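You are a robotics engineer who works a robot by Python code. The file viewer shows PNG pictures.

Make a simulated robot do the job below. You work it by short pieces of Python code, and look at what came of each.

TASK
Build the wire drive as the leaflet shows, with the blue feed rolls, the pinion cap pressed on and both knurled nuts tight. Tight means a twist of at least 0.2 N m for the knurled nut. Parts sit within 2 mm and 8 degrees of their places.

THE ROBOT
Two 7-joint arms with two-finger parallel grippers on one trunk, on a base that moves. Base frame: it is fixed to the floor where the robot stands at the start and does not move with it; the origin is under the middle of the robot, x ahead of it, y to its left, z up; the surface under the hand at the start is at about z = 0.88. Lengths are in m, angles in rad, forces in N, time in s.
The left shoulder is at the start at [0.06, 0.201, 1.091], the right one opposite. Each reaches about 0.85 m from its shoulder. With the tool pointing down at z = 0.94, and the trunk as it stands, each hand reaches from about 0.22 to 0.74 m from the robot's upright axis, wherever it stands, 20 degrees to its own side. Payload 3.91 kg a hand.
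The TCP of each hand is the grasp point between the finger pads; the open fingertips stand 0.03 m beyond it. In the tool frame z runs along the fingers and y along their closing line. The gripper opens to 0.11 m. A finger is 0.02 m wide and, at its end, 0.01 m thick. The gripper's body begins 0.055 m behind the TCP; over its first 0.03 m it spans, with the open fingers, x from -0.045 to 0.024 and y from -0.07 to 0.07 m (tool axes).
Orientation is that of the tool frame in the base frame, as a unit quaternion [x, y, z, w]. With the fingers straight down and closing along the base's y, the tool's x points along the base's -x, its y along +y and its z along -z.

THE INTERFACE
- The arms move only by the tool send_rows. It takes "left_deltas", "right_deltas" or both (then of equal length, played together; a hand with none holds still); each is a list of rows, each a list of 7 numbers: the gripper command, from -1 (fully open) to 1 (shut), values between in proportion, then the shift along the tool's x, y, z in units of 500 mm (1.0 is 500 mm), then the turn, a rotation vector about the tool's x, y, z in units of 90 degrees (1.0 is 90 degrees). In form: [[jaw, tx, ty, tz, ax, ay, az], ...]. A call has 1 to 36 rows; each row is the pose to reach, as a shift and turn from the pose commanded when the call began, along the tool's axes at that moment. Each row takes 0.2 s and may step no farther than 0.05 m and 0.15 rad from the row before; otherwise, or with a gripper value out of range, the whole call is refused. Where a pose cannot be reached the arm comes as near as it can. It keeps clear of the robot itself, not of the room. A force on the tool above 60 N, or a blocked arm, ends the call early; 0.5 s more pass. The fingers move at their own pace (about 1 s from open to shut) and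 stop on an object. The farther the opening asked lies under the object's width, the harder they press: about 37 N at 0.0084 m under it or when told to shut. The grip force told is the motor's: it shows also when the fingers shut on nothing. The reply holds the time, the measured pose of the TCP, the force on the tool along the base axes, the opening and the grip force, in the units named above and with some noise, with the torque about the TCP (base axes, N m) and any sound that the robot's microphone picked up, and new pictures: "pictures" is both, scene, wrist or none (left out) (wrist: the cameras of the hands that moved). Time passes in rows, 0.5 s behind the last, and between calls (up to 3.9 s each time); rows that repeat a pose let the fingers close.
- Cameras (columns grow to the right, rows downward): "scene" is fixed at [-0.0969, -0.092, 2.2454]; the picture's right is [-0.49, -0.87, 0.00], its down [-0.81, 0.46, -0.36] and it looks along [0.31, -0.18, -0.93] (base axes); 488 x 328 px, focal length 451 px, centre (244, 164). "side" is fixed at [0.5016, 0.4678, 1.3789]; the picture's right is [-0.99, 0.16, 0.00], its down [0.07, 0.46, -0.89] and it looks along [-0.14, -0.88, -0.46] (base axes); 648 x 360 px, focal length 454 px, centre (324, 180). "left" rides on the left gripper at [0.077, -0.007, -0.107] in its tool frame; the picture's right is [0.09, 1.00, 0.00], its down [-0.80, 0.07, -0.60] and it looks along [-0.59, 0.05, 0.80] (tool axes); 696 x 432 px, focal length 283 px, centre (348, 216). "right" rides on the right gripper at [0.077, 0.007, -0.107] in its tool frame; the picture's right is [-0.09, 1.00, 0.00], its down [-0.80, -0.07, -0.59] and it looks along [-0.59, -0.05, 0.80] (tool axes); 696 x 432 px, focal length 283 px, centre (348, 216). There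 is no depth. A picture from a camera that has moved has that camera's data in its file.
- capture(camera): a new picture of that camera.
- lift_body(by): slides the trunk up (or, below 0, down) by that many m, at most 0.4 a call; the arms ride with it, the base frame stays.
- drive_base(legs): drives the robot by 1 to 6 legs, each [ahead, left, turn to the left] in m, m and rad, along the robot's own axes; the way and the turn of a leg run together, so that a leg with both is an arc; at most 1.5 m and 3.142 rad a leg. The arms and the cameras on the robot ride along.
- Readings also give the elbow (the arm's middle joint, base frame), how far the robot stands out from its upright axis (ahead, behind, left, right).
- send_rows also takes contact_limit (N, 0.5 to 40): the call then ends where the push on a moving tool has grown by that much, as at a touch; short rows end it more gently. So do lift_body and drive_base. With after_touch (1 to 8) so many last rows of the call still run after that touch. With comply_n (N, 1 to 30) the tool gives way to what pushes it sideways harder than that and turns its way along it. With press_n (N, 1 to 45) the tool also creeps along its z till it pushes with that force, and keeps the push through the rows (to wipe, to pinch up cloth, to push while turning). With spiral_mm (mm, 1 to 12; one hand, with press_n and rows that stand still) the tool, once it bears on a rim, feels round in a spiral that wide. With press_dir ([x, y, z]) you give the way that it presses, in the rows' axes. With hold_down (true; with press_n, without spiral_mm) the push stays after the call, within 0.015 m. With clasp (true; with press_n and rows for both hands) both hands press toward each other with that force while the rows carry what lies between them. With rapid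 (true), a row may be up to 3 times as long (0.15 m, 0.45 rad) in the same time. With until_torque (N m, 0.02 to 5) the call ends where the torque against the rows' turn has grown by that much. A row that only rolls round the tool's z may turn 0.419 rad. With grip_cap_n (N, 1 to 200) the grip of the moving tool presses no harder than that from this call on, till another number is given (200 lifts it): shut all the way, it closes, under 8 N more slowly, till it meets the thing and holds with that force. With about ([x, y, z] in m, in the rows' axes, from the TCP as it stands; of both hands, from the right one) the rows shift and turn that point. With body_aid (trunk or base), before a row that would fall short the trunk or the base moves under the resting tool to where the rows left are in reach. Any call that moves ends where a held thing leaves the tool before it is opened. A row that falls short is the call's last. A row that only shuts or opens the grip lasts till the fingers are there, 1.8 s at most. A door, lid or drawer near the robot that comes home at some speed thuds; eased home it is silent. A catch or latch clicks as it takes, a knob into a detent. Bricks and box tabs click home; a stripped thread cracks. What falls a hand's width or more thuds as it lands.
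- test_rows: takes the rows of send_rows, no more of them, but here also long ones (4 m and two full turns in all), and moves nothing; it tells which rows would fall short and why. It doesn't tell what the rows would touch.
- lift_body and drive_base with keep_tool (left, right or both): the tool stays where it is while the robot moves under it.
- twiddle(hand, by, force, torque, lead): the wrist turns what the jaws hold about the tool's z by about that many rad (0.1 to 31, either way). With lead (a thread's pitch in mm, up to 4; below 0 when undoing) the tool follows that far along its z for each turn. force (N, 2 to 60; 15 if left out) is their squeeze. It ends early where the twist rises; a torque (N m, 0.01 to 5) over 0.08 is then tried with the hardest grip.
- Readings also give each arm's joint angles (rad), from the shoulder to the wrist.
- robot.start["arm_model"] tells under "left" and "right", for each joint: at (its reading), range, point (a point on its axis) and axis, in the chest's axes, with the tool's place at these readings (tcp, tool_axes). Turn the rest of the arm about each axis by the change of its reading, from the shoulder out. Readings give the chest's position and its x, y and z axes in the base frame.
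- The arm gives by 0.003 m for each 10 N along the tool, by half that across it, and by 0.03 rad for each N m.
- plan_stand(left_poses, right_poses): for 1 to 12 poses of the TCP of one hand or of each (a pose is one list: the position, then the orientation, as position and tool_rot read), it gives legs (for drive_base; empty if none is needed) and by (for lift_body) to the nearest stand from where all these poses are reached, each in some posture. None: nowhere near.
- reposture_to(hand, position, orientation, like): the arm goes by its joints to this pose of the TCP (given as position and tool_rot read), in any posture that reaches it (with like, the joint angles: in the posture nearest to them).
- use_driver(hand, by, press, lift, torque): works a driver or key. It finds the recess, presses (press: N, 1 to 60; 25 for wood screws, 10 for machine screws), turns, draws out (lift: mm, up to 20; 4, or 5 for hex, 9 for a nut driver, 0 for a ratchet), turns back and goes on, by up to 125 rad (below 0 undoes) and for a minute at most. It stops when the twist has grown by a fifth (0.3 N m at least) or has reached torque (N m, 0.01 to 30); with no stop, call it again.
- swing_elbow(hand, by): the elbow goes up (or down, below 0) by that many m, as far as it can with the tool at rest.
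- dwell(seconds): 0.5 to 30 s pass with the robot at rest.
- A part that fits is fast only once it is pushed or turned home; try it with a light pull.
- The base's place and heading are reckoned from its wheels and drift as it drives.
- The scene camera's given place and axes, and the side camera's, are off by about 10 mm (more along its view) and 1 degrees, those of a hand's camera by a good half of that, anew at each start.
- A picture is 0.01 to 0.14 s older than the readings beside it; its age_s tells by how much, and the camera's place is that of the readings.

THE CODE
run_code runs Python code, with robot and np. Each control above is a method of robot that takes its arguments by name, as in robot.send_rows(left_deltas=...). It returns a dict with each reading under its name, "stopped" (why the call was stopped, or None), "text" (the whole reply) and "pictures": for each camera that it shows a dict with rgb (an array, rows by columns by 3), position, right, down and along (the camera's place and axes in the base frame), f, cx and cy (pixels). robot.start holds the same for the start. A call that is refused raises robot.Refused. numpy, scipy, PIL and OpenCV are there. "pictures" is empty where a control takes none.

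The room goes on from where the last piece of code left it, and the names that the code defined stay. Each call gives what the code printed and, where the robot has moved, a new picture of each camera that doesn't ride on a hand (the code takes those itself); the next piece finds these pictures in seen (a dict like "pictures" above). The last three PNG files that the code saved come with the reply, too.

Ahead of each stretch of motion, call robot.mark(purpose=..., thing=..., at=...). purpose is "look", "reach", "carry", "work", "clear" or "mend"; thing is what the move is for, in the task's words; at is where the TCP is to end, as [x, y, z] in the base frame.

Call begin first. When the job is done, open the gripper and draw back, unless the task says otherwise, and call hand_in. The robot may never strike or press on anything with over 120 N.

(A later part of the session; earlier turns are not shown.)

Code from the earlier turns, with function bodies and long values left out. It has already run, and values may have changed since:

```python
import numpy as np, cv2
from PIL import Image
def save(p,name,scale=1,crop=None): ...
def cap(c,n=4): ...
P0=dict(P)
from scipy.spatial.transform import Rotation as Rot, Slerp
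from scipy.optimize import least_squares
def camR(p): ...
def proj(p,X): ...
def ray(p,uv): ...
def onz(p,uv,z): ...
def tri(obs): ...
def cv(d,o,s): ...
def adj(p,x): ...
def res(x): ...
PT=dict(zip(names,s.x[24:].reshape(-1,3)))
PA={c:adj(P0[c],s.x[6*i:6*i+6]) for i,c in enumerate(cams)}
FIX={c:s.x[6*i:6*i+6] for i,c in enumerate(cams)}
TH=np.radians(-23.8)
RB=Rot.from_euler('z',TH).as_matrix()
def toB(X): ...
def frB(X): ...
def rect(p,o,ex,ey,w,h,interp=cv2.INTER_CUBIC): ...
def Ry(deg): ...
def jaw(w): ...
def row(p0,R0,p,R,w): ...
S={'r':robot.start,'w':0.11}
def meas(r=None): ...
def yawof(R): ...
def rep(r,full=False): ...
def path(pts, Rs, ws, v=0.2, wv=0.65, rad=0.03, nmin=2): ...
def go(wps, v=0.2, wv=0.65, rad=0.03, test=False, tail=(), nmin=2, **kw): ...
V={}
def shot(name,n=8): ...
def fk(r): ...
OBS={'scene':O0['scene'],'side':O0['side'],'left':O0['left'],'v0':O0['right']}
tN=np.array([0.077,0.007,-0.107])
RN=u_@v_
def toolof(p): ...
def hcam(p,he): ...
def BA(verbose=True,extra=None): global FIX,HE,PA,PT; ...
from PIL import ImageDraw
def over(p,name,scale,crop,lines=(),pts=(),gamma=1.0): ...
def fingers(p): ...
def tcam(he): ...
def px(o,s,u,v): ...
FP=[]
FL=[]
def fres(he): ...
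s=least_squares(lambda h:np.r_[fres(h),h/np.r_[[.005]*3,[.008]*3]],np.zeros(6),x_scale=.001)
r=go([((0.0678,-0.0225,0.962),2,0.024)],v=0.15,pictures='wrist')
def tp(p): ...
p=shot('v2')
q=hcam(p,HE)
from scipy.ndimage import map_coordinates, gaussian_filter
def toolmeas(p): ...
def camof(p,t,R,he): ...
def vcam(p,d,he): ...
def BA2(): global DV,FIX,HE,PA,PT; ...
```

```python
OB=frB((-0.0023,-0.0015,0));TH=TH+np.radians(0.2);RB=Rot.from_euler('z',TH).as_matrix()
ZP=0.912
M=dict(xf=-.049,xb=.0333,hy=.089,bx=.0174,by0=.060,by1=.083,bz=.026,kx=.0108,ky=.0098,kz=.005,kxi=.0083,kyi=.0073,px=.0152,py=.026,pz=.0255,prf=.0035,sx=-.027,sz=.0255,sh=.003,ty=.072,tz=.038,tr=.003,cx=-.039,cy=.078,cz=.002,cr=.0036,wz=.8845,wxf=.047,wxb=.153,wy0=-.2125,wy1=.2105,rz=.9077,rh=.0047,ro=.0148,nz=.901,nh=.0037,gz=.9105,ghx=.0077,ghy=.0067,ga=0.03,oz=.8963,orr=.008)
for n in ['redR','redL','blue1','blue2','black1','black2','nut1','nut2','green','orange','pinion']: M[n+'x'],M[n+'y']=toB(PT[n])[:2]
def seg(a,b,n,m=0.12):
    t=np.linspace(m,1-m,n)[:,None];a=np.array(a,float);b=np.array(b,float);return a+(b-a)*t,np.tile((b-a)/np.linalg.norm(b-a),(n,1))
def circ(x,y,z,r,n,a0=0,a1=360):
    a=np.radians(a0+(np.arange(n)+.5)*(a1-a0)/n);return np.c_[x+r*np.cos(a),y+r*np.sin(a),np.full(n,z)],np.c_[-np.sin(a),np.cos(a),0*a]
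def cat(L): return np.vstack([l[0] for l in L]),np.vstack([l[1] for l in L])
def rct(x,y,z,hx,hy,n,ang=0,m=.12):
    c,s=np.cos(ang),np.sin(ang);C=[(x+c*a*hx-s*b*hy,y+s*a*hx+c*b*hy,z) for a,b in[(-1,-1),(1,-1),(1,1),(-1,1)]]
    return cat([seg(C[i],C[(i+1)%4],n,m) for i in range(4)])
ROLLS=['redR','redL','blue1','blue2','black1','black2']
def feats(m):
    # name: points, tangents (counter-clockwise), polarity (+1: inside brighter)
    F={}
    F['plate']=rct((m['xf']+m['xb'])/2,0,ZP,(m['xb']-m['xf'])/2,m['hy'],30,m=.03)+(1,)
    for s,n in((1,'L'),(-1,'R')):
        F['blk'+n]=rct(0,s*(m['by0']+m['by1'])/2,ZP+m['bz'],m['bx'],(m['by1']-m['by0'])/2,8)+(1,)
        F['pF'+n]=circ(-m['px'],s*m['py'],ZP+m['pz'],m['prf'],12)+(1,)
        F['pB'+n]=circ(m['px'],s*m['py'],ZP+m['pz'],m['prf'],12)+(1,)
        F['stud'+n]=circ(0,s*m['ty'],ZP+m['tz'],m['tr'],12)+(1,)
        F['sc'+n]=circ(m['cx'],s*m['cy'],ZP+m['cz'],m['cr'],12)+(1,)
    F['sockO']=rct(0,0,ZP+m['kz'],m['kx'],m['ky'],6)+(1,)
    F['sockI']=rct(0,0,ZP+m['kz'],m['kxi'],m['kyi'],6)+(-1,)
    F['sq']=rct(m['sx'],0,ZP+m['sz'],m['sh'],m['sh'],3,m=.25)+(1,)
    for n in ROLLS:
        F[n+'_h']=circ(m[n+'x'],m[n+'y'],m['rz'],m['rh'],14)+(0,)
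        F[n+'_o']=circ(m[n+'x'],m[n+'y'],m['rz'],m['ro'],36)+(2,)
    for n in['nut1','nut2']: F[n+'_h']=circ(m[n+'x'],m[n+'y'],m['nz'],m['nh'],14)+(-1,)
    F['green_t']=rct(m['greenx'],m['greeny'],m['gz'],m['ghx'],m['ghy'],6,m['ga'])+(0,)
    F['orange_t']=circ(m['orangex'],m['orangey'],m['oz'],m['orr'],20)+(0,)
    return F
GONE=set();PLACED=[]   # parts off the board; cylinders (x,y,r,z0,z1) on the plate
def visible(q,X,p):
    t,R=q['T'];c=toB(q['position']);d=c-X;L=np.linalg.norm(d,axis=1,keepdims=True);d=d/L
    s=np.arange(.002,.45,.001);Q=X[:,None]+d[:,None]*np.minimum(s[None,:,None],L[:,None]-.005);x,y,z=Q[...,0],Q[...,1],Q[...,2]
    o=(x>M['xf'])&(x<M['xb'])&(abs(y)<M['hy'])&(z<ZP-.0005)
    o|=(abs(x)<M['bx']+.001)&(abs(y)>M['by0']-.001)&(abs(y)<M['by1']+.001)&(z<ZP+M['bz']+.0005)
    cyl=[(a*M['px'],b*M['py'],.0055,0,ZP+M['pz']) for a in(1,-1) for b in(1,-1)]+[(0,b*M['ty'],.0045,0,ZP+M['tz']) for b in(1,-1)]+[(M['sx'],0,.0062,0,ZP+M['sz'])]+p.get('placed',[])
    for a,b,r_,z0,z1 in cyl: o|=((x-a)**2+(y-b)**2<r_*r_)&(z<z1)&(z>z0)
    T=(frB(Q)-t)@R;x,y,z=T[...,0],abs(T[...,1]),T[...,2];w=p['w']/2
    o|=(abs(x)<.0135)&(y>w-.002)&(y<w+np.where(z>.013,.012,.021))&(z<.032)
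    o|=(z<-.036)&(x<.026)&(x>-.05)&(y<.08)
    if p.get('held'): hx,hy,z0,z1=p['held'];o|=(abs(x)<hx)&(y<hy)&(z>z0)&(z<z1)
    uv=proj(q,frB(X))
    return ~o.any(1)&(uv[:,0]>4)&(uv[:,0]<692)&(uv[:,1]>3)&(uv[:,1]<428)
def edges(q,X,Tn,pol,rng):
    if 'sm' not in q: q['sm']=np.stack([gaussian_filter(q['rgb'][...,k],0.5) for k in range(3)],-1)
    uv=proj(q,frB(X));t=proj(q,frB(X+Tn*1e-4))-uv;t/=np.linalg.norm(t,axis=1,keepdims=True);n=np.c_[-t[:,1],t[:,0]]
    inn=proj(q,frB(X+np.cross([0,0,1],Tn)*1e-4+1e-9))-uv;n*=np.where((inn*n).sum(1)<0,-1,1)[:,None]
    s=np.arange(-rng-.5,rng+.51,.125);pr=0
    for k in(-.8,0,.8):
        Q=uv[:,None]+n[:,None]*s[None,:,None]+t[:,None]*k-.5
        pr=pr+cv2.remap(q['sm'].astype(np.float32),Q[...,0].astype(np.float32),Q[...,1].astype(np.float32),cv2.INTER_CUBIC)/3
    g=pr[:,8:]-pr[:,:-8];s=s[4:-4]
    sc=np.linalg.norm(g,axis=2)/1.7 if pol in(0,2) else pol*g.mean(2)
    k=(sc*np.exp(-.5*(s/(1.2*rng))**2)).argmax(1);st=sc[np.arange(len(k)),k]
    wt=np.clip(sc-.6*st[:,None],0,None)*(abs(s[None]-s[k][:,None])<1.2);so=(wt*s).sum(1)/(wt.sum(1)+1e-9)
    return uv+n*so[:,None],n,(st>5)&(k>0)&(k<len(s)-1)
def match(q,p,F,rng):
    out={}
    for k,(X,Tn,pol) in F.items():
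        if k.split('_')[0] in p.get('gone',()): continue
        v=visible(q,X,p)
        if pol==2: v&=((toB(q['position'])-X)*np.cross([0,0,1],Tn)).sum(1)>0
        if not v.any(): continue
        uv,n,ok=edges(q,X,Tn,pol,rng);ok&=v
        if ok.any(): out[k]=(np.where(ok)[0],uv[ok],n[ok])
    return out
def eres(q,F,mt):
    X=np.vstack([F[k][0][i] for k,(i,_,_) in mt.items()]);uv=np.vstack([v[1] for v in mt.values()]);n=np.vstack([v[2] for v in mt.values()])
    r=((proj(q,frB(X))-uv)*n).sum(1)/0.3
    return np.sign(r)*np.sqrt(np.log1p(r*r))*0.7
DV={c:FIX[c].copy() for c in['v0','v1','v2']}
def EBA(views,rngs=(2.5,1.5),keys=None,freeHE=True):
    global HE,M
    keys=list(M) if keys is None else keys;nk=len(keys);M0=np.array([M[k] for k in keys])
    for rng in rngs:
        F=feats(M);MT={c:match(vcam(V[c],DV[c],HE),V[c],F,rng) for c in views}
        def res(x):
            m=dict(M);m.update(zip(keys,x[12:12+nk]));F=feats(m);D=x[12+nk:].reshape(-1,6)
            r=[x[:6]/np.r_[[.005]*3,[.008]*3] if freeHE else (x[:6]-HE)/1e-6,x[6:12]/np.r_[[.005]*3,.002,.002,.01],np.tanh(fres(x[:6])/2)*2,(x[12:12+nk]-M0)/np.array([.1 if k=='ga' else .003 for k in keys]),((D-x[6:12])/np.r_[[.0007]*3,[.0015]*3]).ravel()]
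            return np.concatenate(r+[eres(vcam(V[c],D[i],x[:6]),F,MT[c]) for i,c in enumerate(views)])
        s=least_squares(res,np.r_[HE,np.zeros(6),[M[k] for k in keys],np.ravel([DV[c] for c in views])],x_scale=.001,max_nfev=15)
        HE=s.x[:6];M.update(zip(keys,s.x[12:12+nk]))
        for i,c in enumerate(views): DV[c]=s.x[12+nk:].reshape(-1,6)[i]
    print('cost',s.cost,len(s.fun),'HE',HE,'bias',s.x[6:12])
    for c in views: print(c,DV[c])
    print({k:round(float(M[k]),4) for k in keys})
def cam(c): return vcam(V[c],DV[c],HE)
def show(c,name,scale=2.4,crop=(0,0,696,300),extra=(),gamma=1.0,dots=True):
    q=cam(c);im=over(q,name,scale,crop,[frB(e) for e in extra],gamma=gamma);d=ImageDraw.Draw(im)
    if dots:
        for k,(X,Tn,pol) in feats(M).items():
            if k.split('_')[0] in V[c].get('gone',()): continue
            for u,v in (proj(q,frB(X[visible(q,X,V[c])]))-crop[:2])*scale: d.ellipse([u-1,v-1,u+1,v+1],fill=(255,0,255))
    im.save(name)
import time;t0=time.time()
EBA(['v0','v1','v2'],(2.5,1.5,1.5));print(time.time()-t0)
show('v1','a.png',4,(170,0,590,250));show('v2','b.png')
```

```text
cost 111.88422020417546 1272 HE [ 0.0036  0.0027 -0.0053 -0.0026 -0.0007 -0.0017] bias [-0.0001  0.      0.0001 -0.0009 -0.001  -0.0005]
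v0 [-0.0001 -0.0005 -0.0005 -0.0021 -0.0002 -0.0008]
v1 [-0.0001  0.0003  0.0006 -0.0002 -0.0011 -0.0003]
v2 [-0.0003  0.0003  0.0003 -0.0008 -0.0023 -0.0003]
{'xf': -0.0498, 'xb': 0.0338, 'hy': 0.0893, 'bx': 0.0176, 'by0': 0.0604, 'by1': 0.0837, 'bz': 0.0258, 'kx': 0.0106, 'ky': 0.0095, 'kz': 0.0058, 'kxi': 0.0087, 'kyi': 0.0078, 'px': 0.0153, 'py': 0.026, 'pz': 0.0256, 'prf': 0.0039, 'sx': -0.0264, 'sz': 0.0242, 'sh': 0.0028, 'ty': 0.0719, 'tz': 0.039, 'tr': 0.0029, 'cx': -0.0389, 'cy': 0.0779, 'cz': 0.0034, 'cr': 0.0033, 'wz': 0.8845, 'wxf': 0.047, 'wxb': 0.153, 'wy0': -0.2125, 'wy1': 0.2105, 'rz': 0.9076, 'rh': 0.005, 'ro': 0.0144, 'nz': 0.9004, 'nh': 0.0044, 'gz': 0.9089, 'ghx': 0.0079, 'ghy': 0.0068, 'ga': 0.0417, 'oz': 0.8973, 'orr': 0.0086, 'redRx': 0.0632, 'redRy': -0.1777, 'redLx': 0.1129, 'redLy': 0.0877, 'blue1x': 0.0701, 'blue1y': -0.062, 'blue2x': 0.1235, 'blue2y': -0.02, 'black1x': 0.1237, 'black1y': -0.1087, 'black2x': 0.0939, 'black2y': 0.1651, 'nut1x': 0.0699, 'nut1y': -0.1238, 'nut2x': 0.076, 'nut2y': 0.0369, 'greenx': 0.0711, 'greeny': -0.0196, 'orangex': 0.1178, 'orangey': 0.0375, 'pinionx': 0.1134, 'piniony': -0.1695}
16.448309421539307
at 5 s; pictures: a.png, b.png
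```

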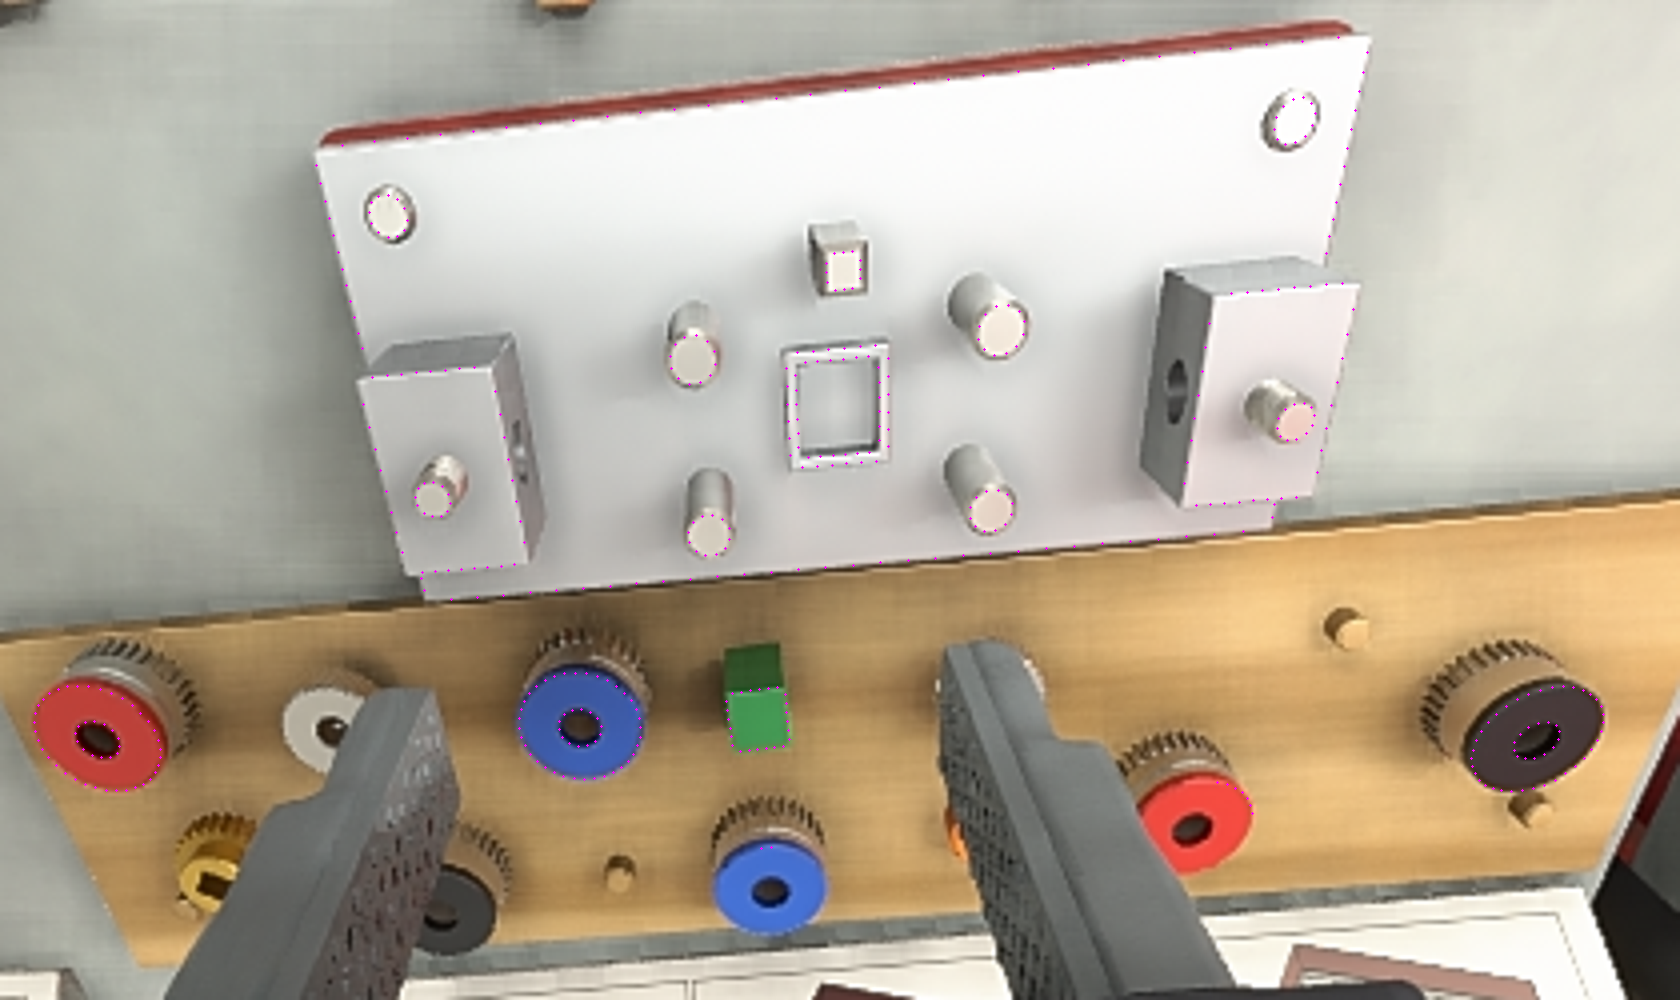

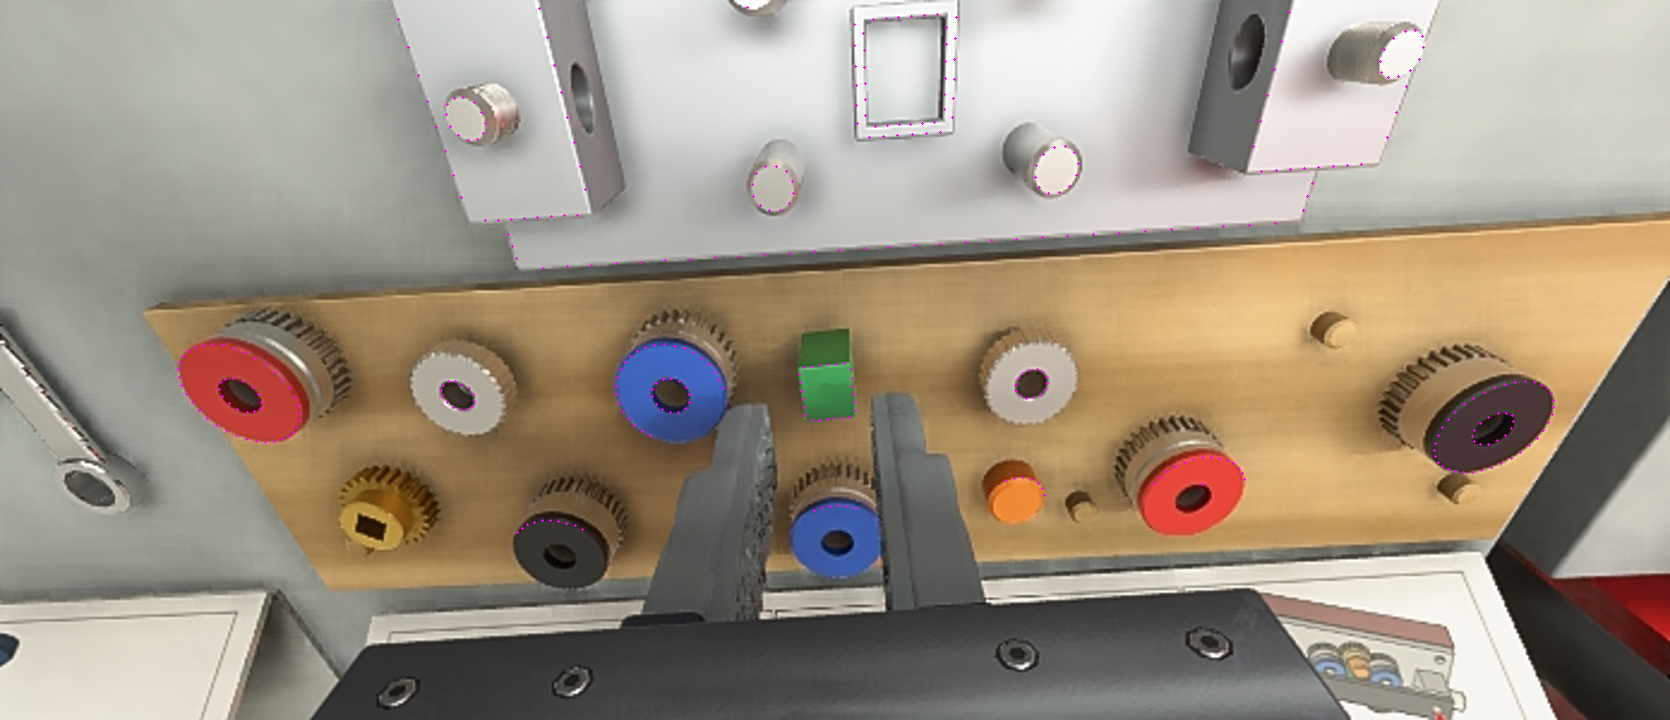

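```python
def visible(q,X,p):
    t,R=q['T'];c=toB(q['position']);d=c-X;L=np.linalg.norm(d,axis=1,keepdims=True);d=d/L
    s=np.arange(.002,.45,.001);Q=X[:,None]+d[:,None]*np.minimum(s[None,:,None],L[:,None]-.005);x,y,z=Q[...,0],Q[...,1],Q[...,2]
    o=(x>M['xf'])&(x<M['xb'])&(abs(y)<M['hy'])&(z<ZP-.0005)
    o|=(abs(x)<M['bx']+.001)&(abs(y)>M['by0']-.001)&(abs(y)<M['by1']+.001)&(z<ZP+M['bz']+.0005)
    cyl=[(a*M['px'],b*M['py'],.0055,0,ZP+M['pz']) for a in(1,-1) for b in(1,-1)]+[(0,b*M['ty'],.0045,0,ZP+M['tz']) for b in(1,-1)]+[(M['sx'],0,.0062,0,ZP+M['sz'])]+p.get('placed',[])
    for a,b,r_,z0,z1 in cyl:
        if np.isscalar(r_): o|=((x-a)**2+(y-b)**2<r_*r_)&(z<z1)&(z>z0)
        else: o|=(abs(x-a)<r_[0])&(abs(y-b)<r_[1])&(z<z1)&(z>z0)
    T=(frB(Q)-t)@R;x,y,z=T[...,0],abs(T[...,1]),T[...,2];w=p['w']/2
    o|=(abs(x)<.0125)&(y>w-.0015)&(y<w+np.where(z>.013,.012,.019))&(z<.032)
    o|=(z<-.053)&(x<.025)&(x>-.05)&(y<.08)
    if p.get('held'): hx,hy,z0,z1=p['held'];o|=(abs(x)<hx)&(y<hy)&(z>z0)&(z<z1)
    uv=proj(q,frB(X))
    return ~o.any(1)&(uv[:,0]>4)&(uv[:,0]<692)&(uv[:,1]>3)&(uv[:,1]<428)
def toolmeas(p):
    t,R=toolof(p)
    if p.get('cmd') is not None: return (t+p['tcp']+2*p['cmd'][0])/4,Rot.from_matrix([R,p['R']]).mean().as_matrix()
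    return (t+p['tcp'])/2,Rot.from_matrix([R,p['R']]).mean().as_matrix()
def fitpose(c):
    p=V[c];F=feats(M);d=np.array([0,0,0,-.0009,-.001,-.0005]);d0=d.copy()
    p['sm']=np.stack([gaussian_filter(p['rgb'][...,k],0.5) for k in range(3)],-1)
    for rng in(4,2.5,1.5,1.5):
        mt=match(vcam(p,d,HE),p,F,rng)
        s=least_squares(lambda x:np.r_[(x-d0)/np.r_[[.001]*3,[.0015]*3],eres(vcam(p,x,HE),F,mt)],d,x_scale=.001);d=s.x
    DV[c]=d;t,R=cam(c)['T'];sd=np.sqrt(np.diag(np.linalg.inv(s.jac.T@s.jac)))
    print(c,'seen pose',toB(t),yawof(R).round(2),'sd mm',(sd[:3]*1e3).round(2),'n',len(s.fun)-6,'inl',(abs(s.fun[6:])<.7).mean().round(2),'vs cmd mm',None if p.get('cmd') is None else ((t-p['cmd'][0])@RB*1e3).round(2))
    return t,R
def loc(c,setcmd=True):
    p=shot(c);p['gone']=set(GONE);p['placed']=list(PLACED);p['held']=S.get('held');p['cmd']=S['cmd']
    T=fitpose(c)
    if setcmd: S['cmd']=T
    return T
def go(wps,v=0.2,wv=0.65,rad=0.03,test=False,tail=(),nmin=2,head=(),**kw):
    p0,R0=S['cmd'] or meas();pts=[p0];Rs=[R0];ws=[head[-1] if head else S['w']]
    for b,y,w in wps:
        pts.append(frB(b));Rs.append(Rs[-1] if y is None else (Ry(y) if np.isscalar(y) else y));ws.append(ws[-1] if w is None else w)
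    sm=[(p0,R0,w) for w in head]+(path(pts,Rs,ws,v,wv,rad,nmin) if wps else [])
    sm+=[(pts[-1],Rs[-1],w) for w in tail]
    rows=[row(p0,R0,*s) for s in sm]
    if test: print(len(rows),robot.test_rows(right_deltas=rows)['text']);return
    r=robot.send_rows(right_deltas=rows,**kw);S['w']=sm[-1][2];rep(r)
    S['cmd']=None if (r['stopped'] or 'press_n' in kw or 'comply_n' in kw) else (pts[-1],Rs[-1]);return r
def mark(purpose,thing,b): robot.mark(purpose=purpose,thing=thing,at=[round(float(x),4) for x in frB(b)])
EBA(['v0','v1','v2'],(1.5,))
S['cmd']=cam('v2')['T'];print(toB(S['cmd'][0]),yawof(S['cmd'][1]))
G=(M['greenx'],M['greeny'],0.927)
r=go([(G,np.degrees(M['ga']),0.024)],v=0.08,tail=(0,0,0,0))
S['held']=(.01,.009,.016,.045);GONE.add('green')
loc('v3',False)
show('v3','b.png')
```

```text
cost 127.42684373847307 1456 HE [ 0.0037  0.0027 -0.0052 -0.0025 -0.0013 -0.0016] bias [-0.0003  0.      0.0003 -0.0009 -0.0011 -0.0004]
v0 [-0.0003 -0.0006 -0.0004 -0.0021 -0.0005 -0.0008]
v1 [-0.0002  0.0003  0.0007 -0.0001 -0.0012 -0.0003]
v2 [-0.0003  0.0003  0.0004 -0.0008 -0.0022 -0.0002]
{'xf': -0.0498, 'xb': 0.0338, 'hy': 0.0893, 'bx': 0.0176, 'by0': 0.0604, 'by1': 0.0837, 'bz': 0.0258, 'kx': 0.0106, 'ky': 0.0095, 'kz': 0.0059, 'kxi': 0.0087, 'kyi': 0.0078, 'px': 0.0153, 'py': 0.026, 'pz': 0.0256, 'prf': 0.0039, 'sx': -0.0264, 'sz': 0.0242, 'sh': 0.0028, 'ty': 0.0719, 'tz': 0.039, 'tr': 0.0029, 'cx': -0.0389, 'cy': 0.0779, 'cz': 0.0035, 'cr': 0.0033, 'wz': 0.8845, 'wxf': 0.047, 'wxb': 0.153, 'wy0': -0.2125, 'wy1': 0.2105, 'rz': 0.9076, 'rh': 0.005, 'ro': 0.0144, 'nz': 0.9004, 'nh': 0.0044, 'gz': 0.9089, 'ghx': 0.0079, 'ghy': 0.0068, 'ga': 0.0417, 'oz': 0.8987, 'orr': 0.0087, 'redRx': 0.0632, 'redRy': -0.1777, 'redLx': 0.1129, 'redLy': 0.0874, 'blue1x': 0.0702, 'blue1y':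 -0.062, 'blue2x': 0.1236, 'blue2y': -0.0199, 'black1x': 0.1237, 'black1y': -0.1086, 'black2x': 0.0939, 'black2y': 0.1652, 'nut1x': 0.07, 'nut1y': -0.1238, 'nut2x': 0.076, 'nut2y': 0.0369, 'greenx': 0.0711, 'greeny': -0.0196, 'orangex': 0.117, 'orangey': 0.037, 'pinionx': 0.1134, 'piniony': -0.1695}
[ 0.0712 -0.0207  0.9626] [-0.0148 -0.1281  1.5998]
t=7.3 B= [ 0.0697 -0.0215  0.9251] rpy [-0.15  0.2   2.4 ] F [-0.6 -0.7  0. ] T [-0.049  0.011 -0.04 ] w 0.013 g 37.3 stop None
    right joints allow a turn about the tool's z of: [3.142, -4.014]
v3 seen pose [ 0.0704 -0.0214  0.9261] [-0.04  0.13  2.56] sd mm [0.02 0.02 0.03] n 295 inl 0.82 vs cmd mm [-0.74 -1.78 -0.87]
at 7 s; pictures: scene, side, b.png
```

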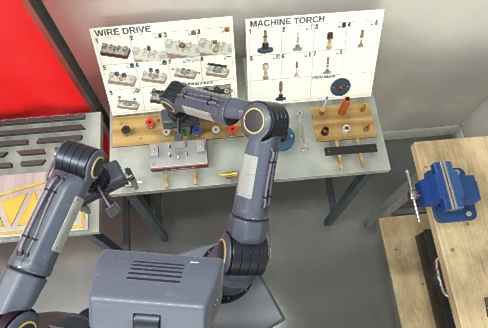

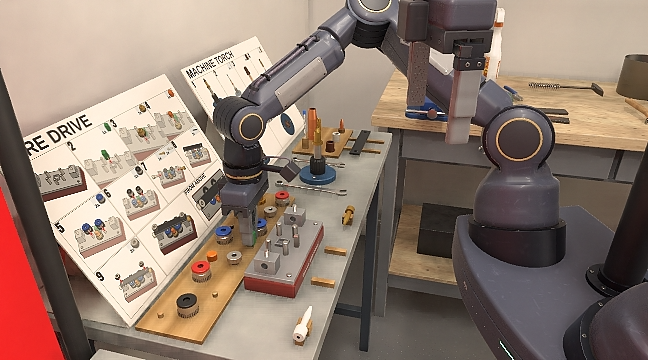

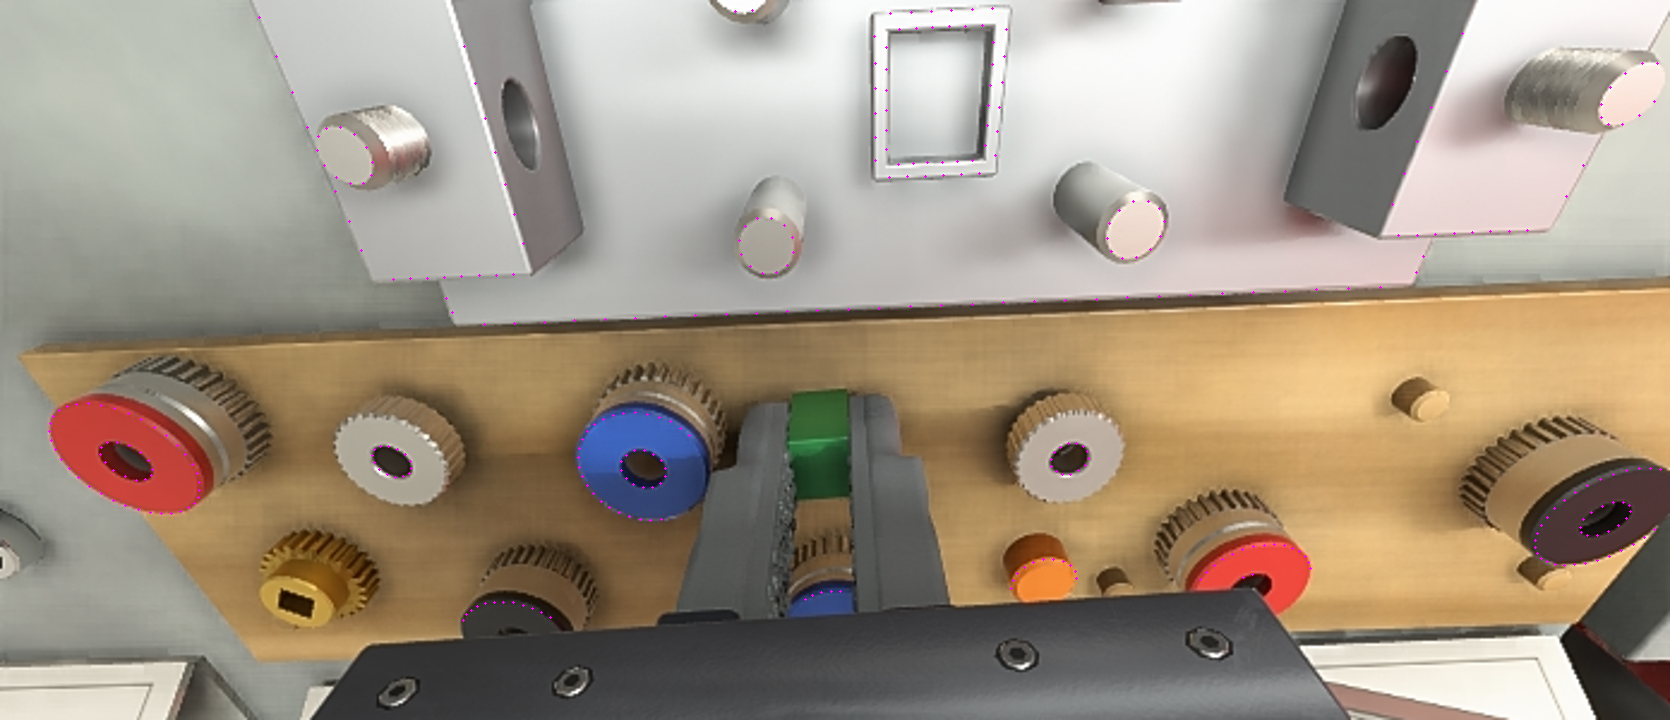

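```python
EBA(['v0','v1','v2','v3'],(1.5,1.5))
def fitobj(views,fn,x0,sg,rngs=(3,1.5,1.5),vis=True):
    # fn(x,q) -> list of (points,tangents,polarity) in the bench frame
    x0=np.array(x0,float);x=x0.copy();Q={c:cam(c) for c in views}
    for rng in rngs:
        MT={}
        for c,q in Q.items():
            MT[c]={}
            for i,(X,Tn,pol) in enumerate(fn(x,q)):
                uv,n,ok=edges(q,X,Tn,pol,rng)
                if vis: pp=dict(V[c]);pp['held']=None;pp['placed']=[];ok&=visible(q,X,pp)
                if pol==2: ok&=((toB(q['position'])-X)*np.cross([0,0,1],Tn)).sum(1)>0
                if ok.any(): MT[c][i]=(np.where(ok)[0],uv[ok],n[ok])
        s=least_squares(lambda x:np.concatenate([(x-x0)/sg]+[eres(Q[c],dict(enumerate(fn(x,Q[c]))),MT[c]) for c in Q if MT[c]]),x,x_scale=.001);x=s.x
    print('fit',x,'n',len(s.fun)-len(x),'inl',(abs(s.fun[len(x):])<.7).mean().round(2));return x
def intool(c,b): t,R=cam(c)['T'];return R.T@(frB(b)-t)
gx=fitobj(['v3'],lambda x,q:[rct(x[0],x[1],M['gz'],M['ghx'],M['ghy'],8,np.radians(2.56))+(0,)],(0.0711,-0.0214),.002,vis=False)
hg=intool('v3',(gx[0],gx[1],M['gz']));print('green top in tool',hg)
def loop(X): return np.vstack([X,X[:1]])
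show('v3','a.png',12,(295,150,395,230),[loop(rct(gx[0],gx[1],z,M['ghx'],M['ghy'],2,np.radians(2.56),0)[0]) for z in(M['gz'],.885)],gamma=.7,dots=False)
S['cmd']=((S['cmd'][0]+cam('v3')['T'][0])/2,S['cmd'][1])
tgt=np.array([hg[0],-hg[1],0.9261+ZP-0.885])
mark('carry','green middle guide',tgt)
r=go([((G[0],G[1],0.985),None,None),((tgt[0],tgt[1],0.99),0,None),(tgt+[0,0,.012],0,None)],v=0.12,rad=.02,test=True)
```

```text
cost 160.33889828936242 1756 HE [ 0.0037  0.0026 -0.0052 -0.0028 -0.001  -0.0018] bias [-0.0001 -0.0003  0.0002 -0.0008 -0.0009 -0.0002]
v0 [-0.0001 -0.0007 -0.0004 -0.002  -0.0002 -0.0008]
v1 [-0.0002  0.0003  0.0007 -0.0004 -0.001  -0.0004]
v2 [-0.0003  0.0003  0.0004 -0.0011 -0.0022 -0.0003]
v3 [ 0.     -0.0011 -0.     -0.0002 -0.0009  0.0007]
{'xf': -0.0498, 'xb': 0.0339, 'hy': 0.0893, 'bx': 0.0176, 'by0': 0.0604, 'by1': 0.0837, 'bz': 0.0259, 'kx': 0.0106, 'ky': 0.0096, 'kz': 0.0059, 'kxi': 0.0087, 'kyi': 0.0078, 'px': 0.0153, 'py': 0.026, 'pz': 0.0255, 'prf': 0.0039, 'sx': -0.0264, 'sz': 0.0242, 'sh': 0.0028, 'ty': 0.072, 'tz': 0.0388, 'tr': 0.003, 'cx': -0.0389, 'cy': 0.0779, 'cz': 0.0034, 'cr': 0.0033, 'wz': 0.8845, 'wxf': 0.047, 'wxb': 0.153, 'wy0': -0.2125, 'wy1': 0.2105, 'rz': 0.9076, 'rh': 0.0051, 'ro': 0.0143, 'nz': 0.9005, 'nh': 0.0044, 'gz': 0.9089, 'ghx': 0.0079, 'ghy': 0.0068, 'ga': 0.0418, 'oz': 0.897, 'orr': 0.0088, 'redRx': 0.0632, 'redRy': -0.1778, 'redLx': 0.1128, 'redLy': 0.0874, 'blue1x': 0.0702, 'blue1y': -0.0621, 'blue2x': 0.1236, 'blue2y': -0.02, 'black1x': 0.1237, 'black1y': -0.1086, 'black2x': 0.0939, 'black2y': 0.1652, 'nut1x': 0.07, 'nut1y': -0.1238, 'nut2x': 0.076, 'nut2y': 0.0369, 'greenx': 0.0711, 'greeny': -0.0197, 'orangex': 0.1181, 'orangey': 0.0374, 'pinionx': 0.1134, 'piniony': -0.1695}
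fit [ 0.0712 -0.0217] n 32 inl 0.78
green top in tool [-0.0008 -0.0003  0.0172]
10 every row is in reach
at 7 s; pictures: scene, side, a.png
```

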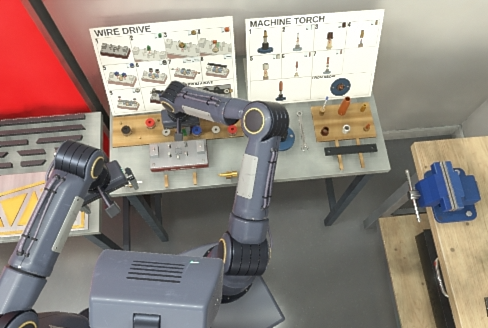

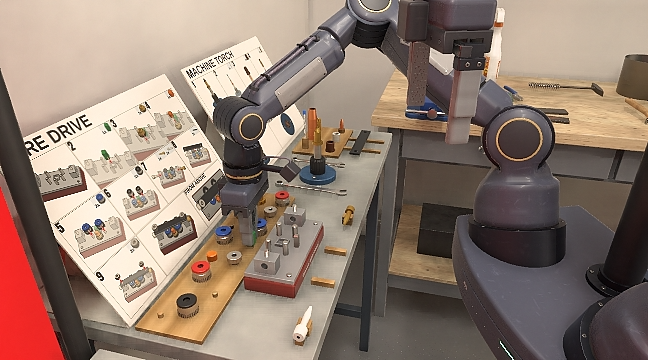

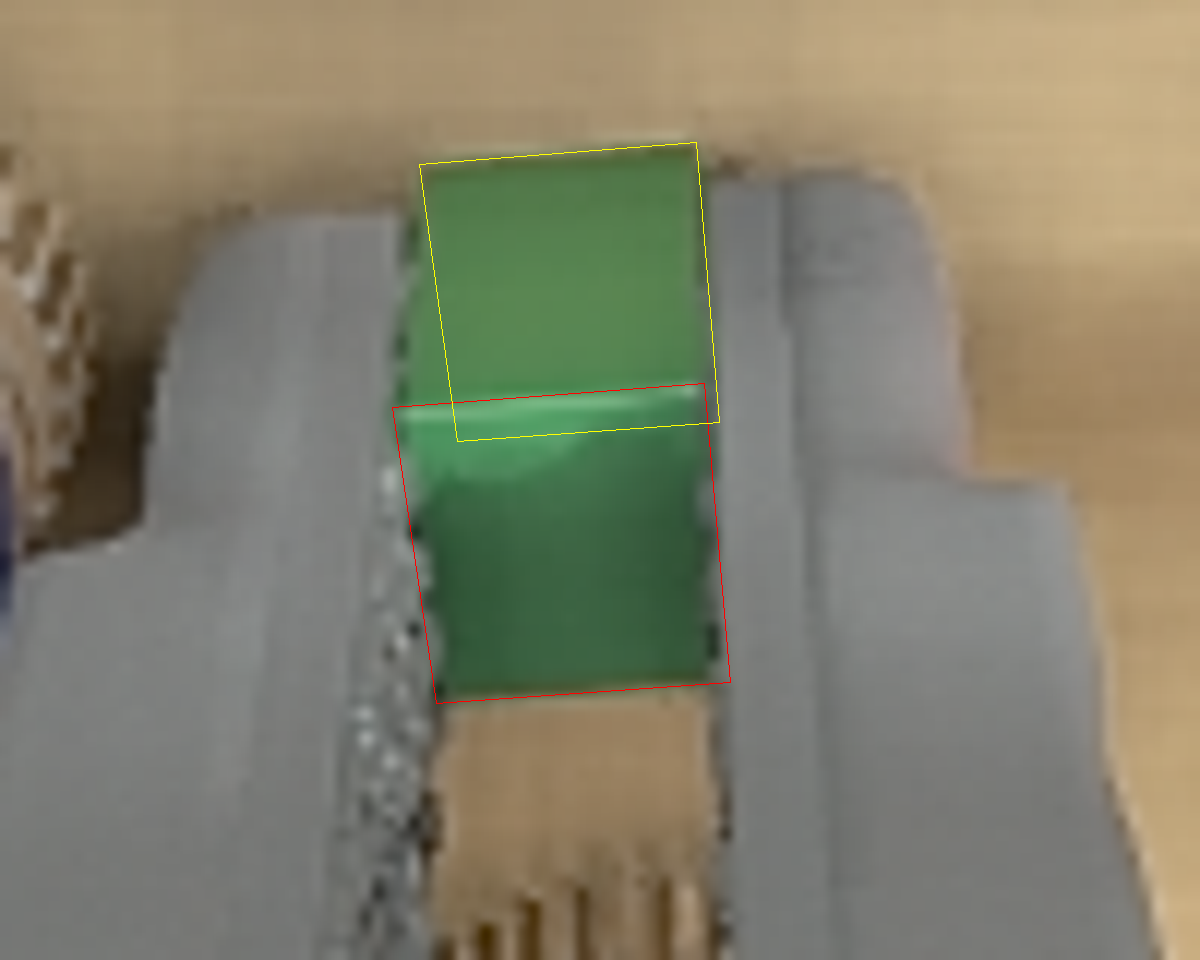

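```python
r=go([((G[0],G[1],0.995),None,None),((tgt[0],tgt[1],0.998),0,None),(tgt+[0,0,.011],0,None)],v=0.12,rad=.025)
loc('v4')
def held(c,X): t,R=cam(c)['T'];return toB(np.asarray(X)@R.T+t)
gb=np.array([[hg[0]+a*M['ghx'],hg[1]+b*M['ghy'],.0411] for a,b in[(-1,-1),(1,-1),(1,1),(-1,1),(-1,-1)]])
show('v4','a.png',6,(205,110,485,270),[held('v4',gb)],gamma=.9)
```

```text
t=9.8 B= [-0.0008  0.0003  0.9635] rpy [ 0.02 -0.11  0.42] F [ 0.1  0.1 -0.2] T [0.034 0.048 0.01 ] w 0.013 g 37.0 stop None
    right joints allow a turn about the tool's z of: [2.967, -4.363]
v4 seen pose [-0.0013  0.      0.963 ] [ 0.03 -0.18  0.3 ] sd mm [0.06 0.05 0.06] n 248 inl 0.81 vs cmd mm [-0.47 -0.28 -1.08]
at 10 s; pictures: scene, side, a.png
```

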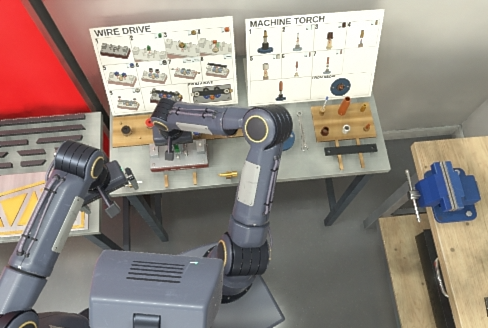

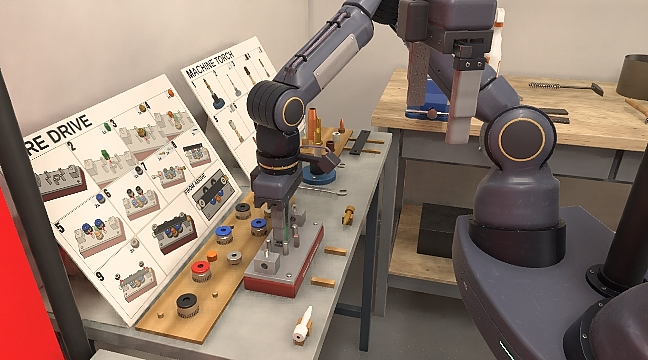

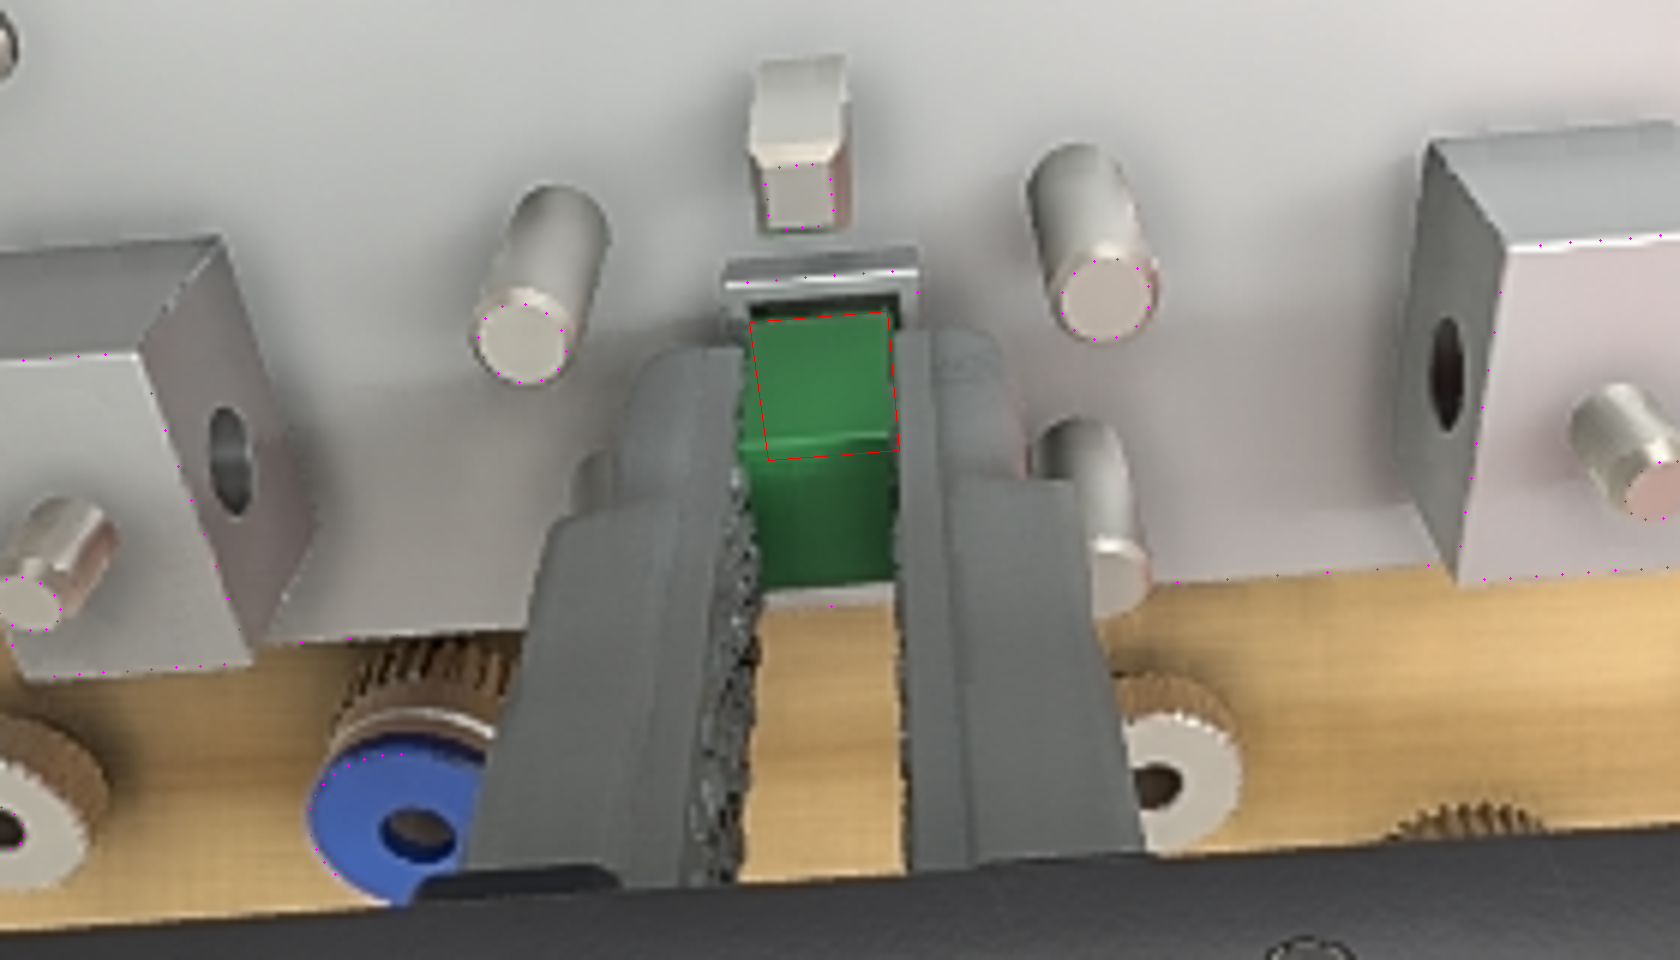

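```python
r=go([(tgt+[0,0,.007],0,None),(tgt+[0,0,-.003],0,None)],v=0.008,rad=.001,contact_limit=6)
loc('v5',False)
show('v5','a.png',6,(205,110,485,270),[held('v5',gb)],gamma=.9)
```

```text
t=12.5 B= [ 0.001  -0.0012  0.9545] rpy [-0.11 -0.02 -0.3 ] F [ 0.1 -1.2 -0.4] T [ 0.004 -0.009 -0.02 ] w 0.013 g 36.6 stop stopped in row 11 (right hand): the force on the tool changed by as much as was asked; the commanded pose now lies on the row's line, as far along as the tool got
    right joints allow a turn about the tool's z of: [2.967, -4.363] | stopped in row 11 (right hand): the force on the tool changed by as much as was asked; the commanded pose now lies on the row's line, as far along as the tool got
v5 seen pose [-0.0007  0.0006  0.9539] [ 0.01 -0.08 -0.19] sd mm [0.05 0.05 0.06] n 230 inl 0.77 vs cmd mm None
at 13 s; pictures: scene, side, a.png
```

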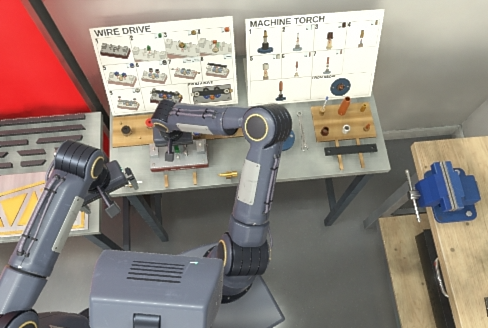

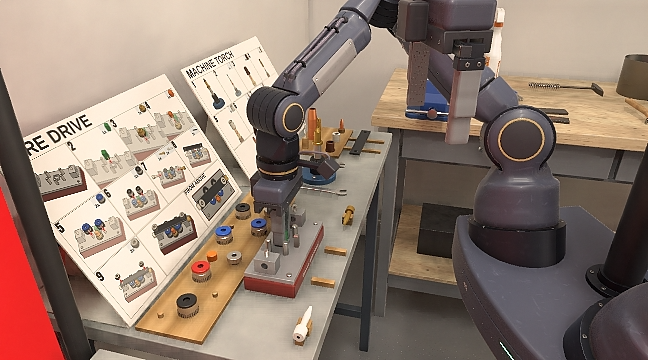

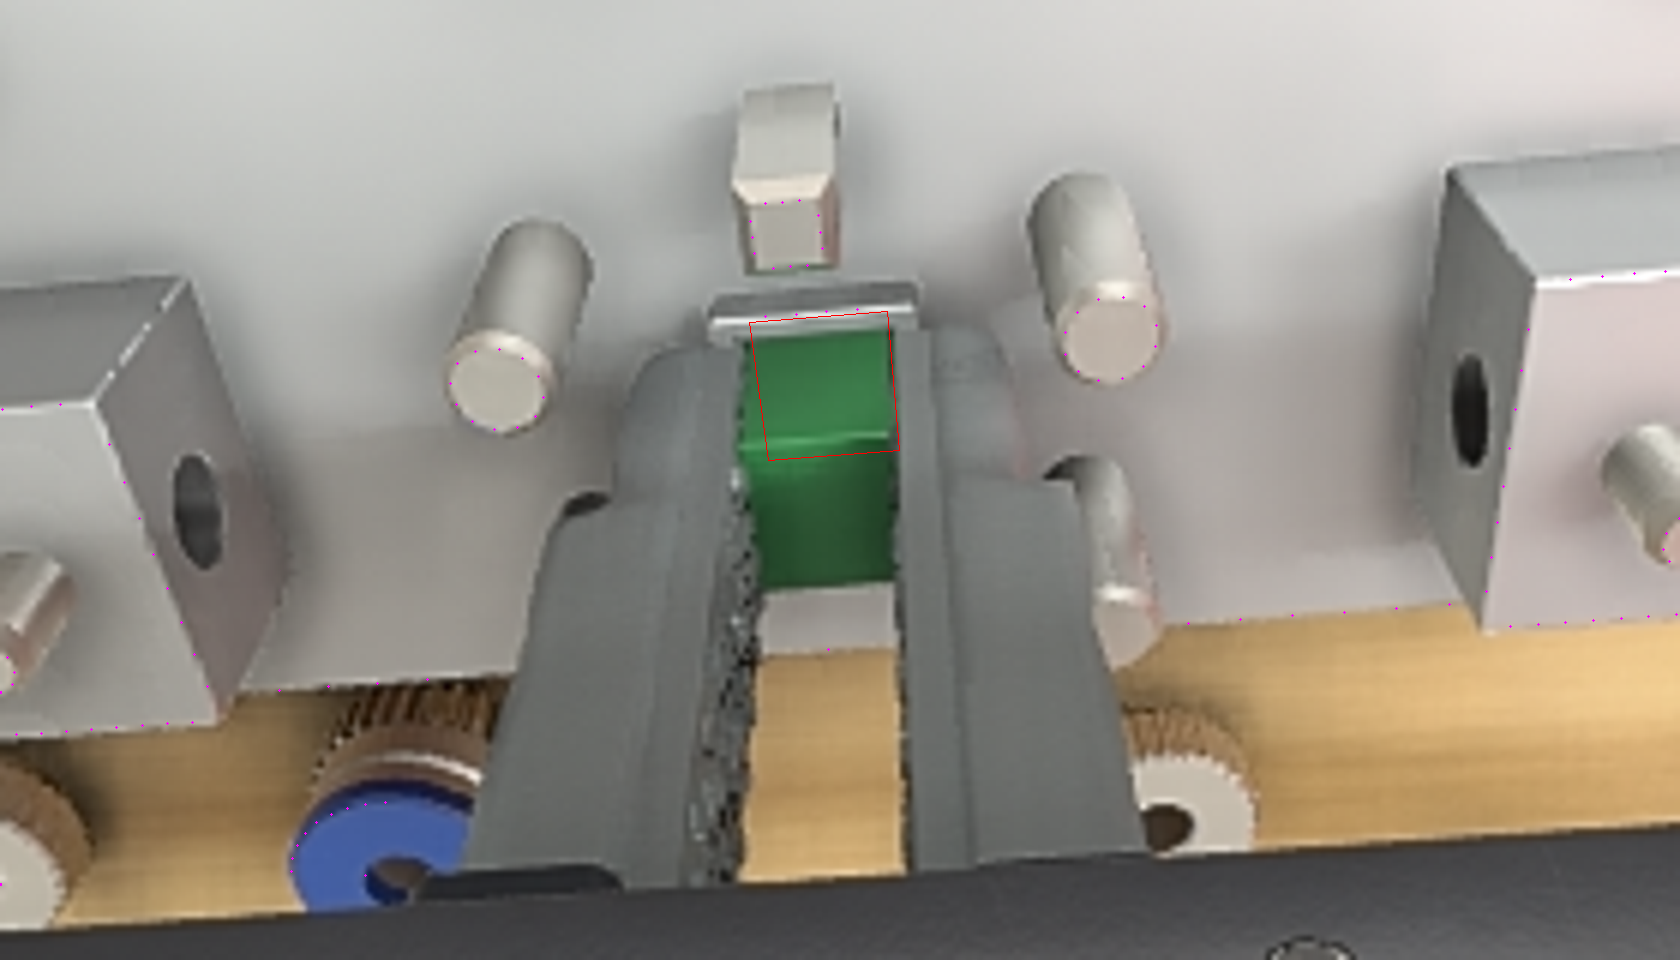

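```python
S['cmd']=cam('v5')['T']
sqx=fitobj(['v1','v4','v5'],lambda x,q:[rct(x[0],x[1],x[2],x[3],x[3],5,x[4],.2)+(0,)],(M['sx'],0,ZP+M['sz'],.0028,0),np.array([.002]*4+[.1]),rngs=(1.2,1.2));print(np.degrees(sqx[4]))
def top(c,x,y,z,half,n=500,gamma=1):
    a=rect(cam(c) if isinstance(c,str) else c,frB((x+half,y+half,z)),RB@[0,-2*half/n,0],RB@[-2*half/n,0,0],n,n);return (255*(a/255)**gamma).astype(np.uint8)
Image.fromarray(np.vstack([np.hstack([top(c,.1134,-.1695,.9003,.025) for c in['v0','v2','v3']]),np.hstack([top(c,M['sx'],0,ZP+M['sz'],.0125) for c in['v1','v4','v5']])])).save('a.png')
show('v3','b.png',14,(95,205,185,275),dots=False)
```

```text
fit [-0.0264  0.      0.9359  0.0028  0.0041] n 60 inl 1.0
0.23740339855481882
at 13 s; pictures: a.png, b.png
```

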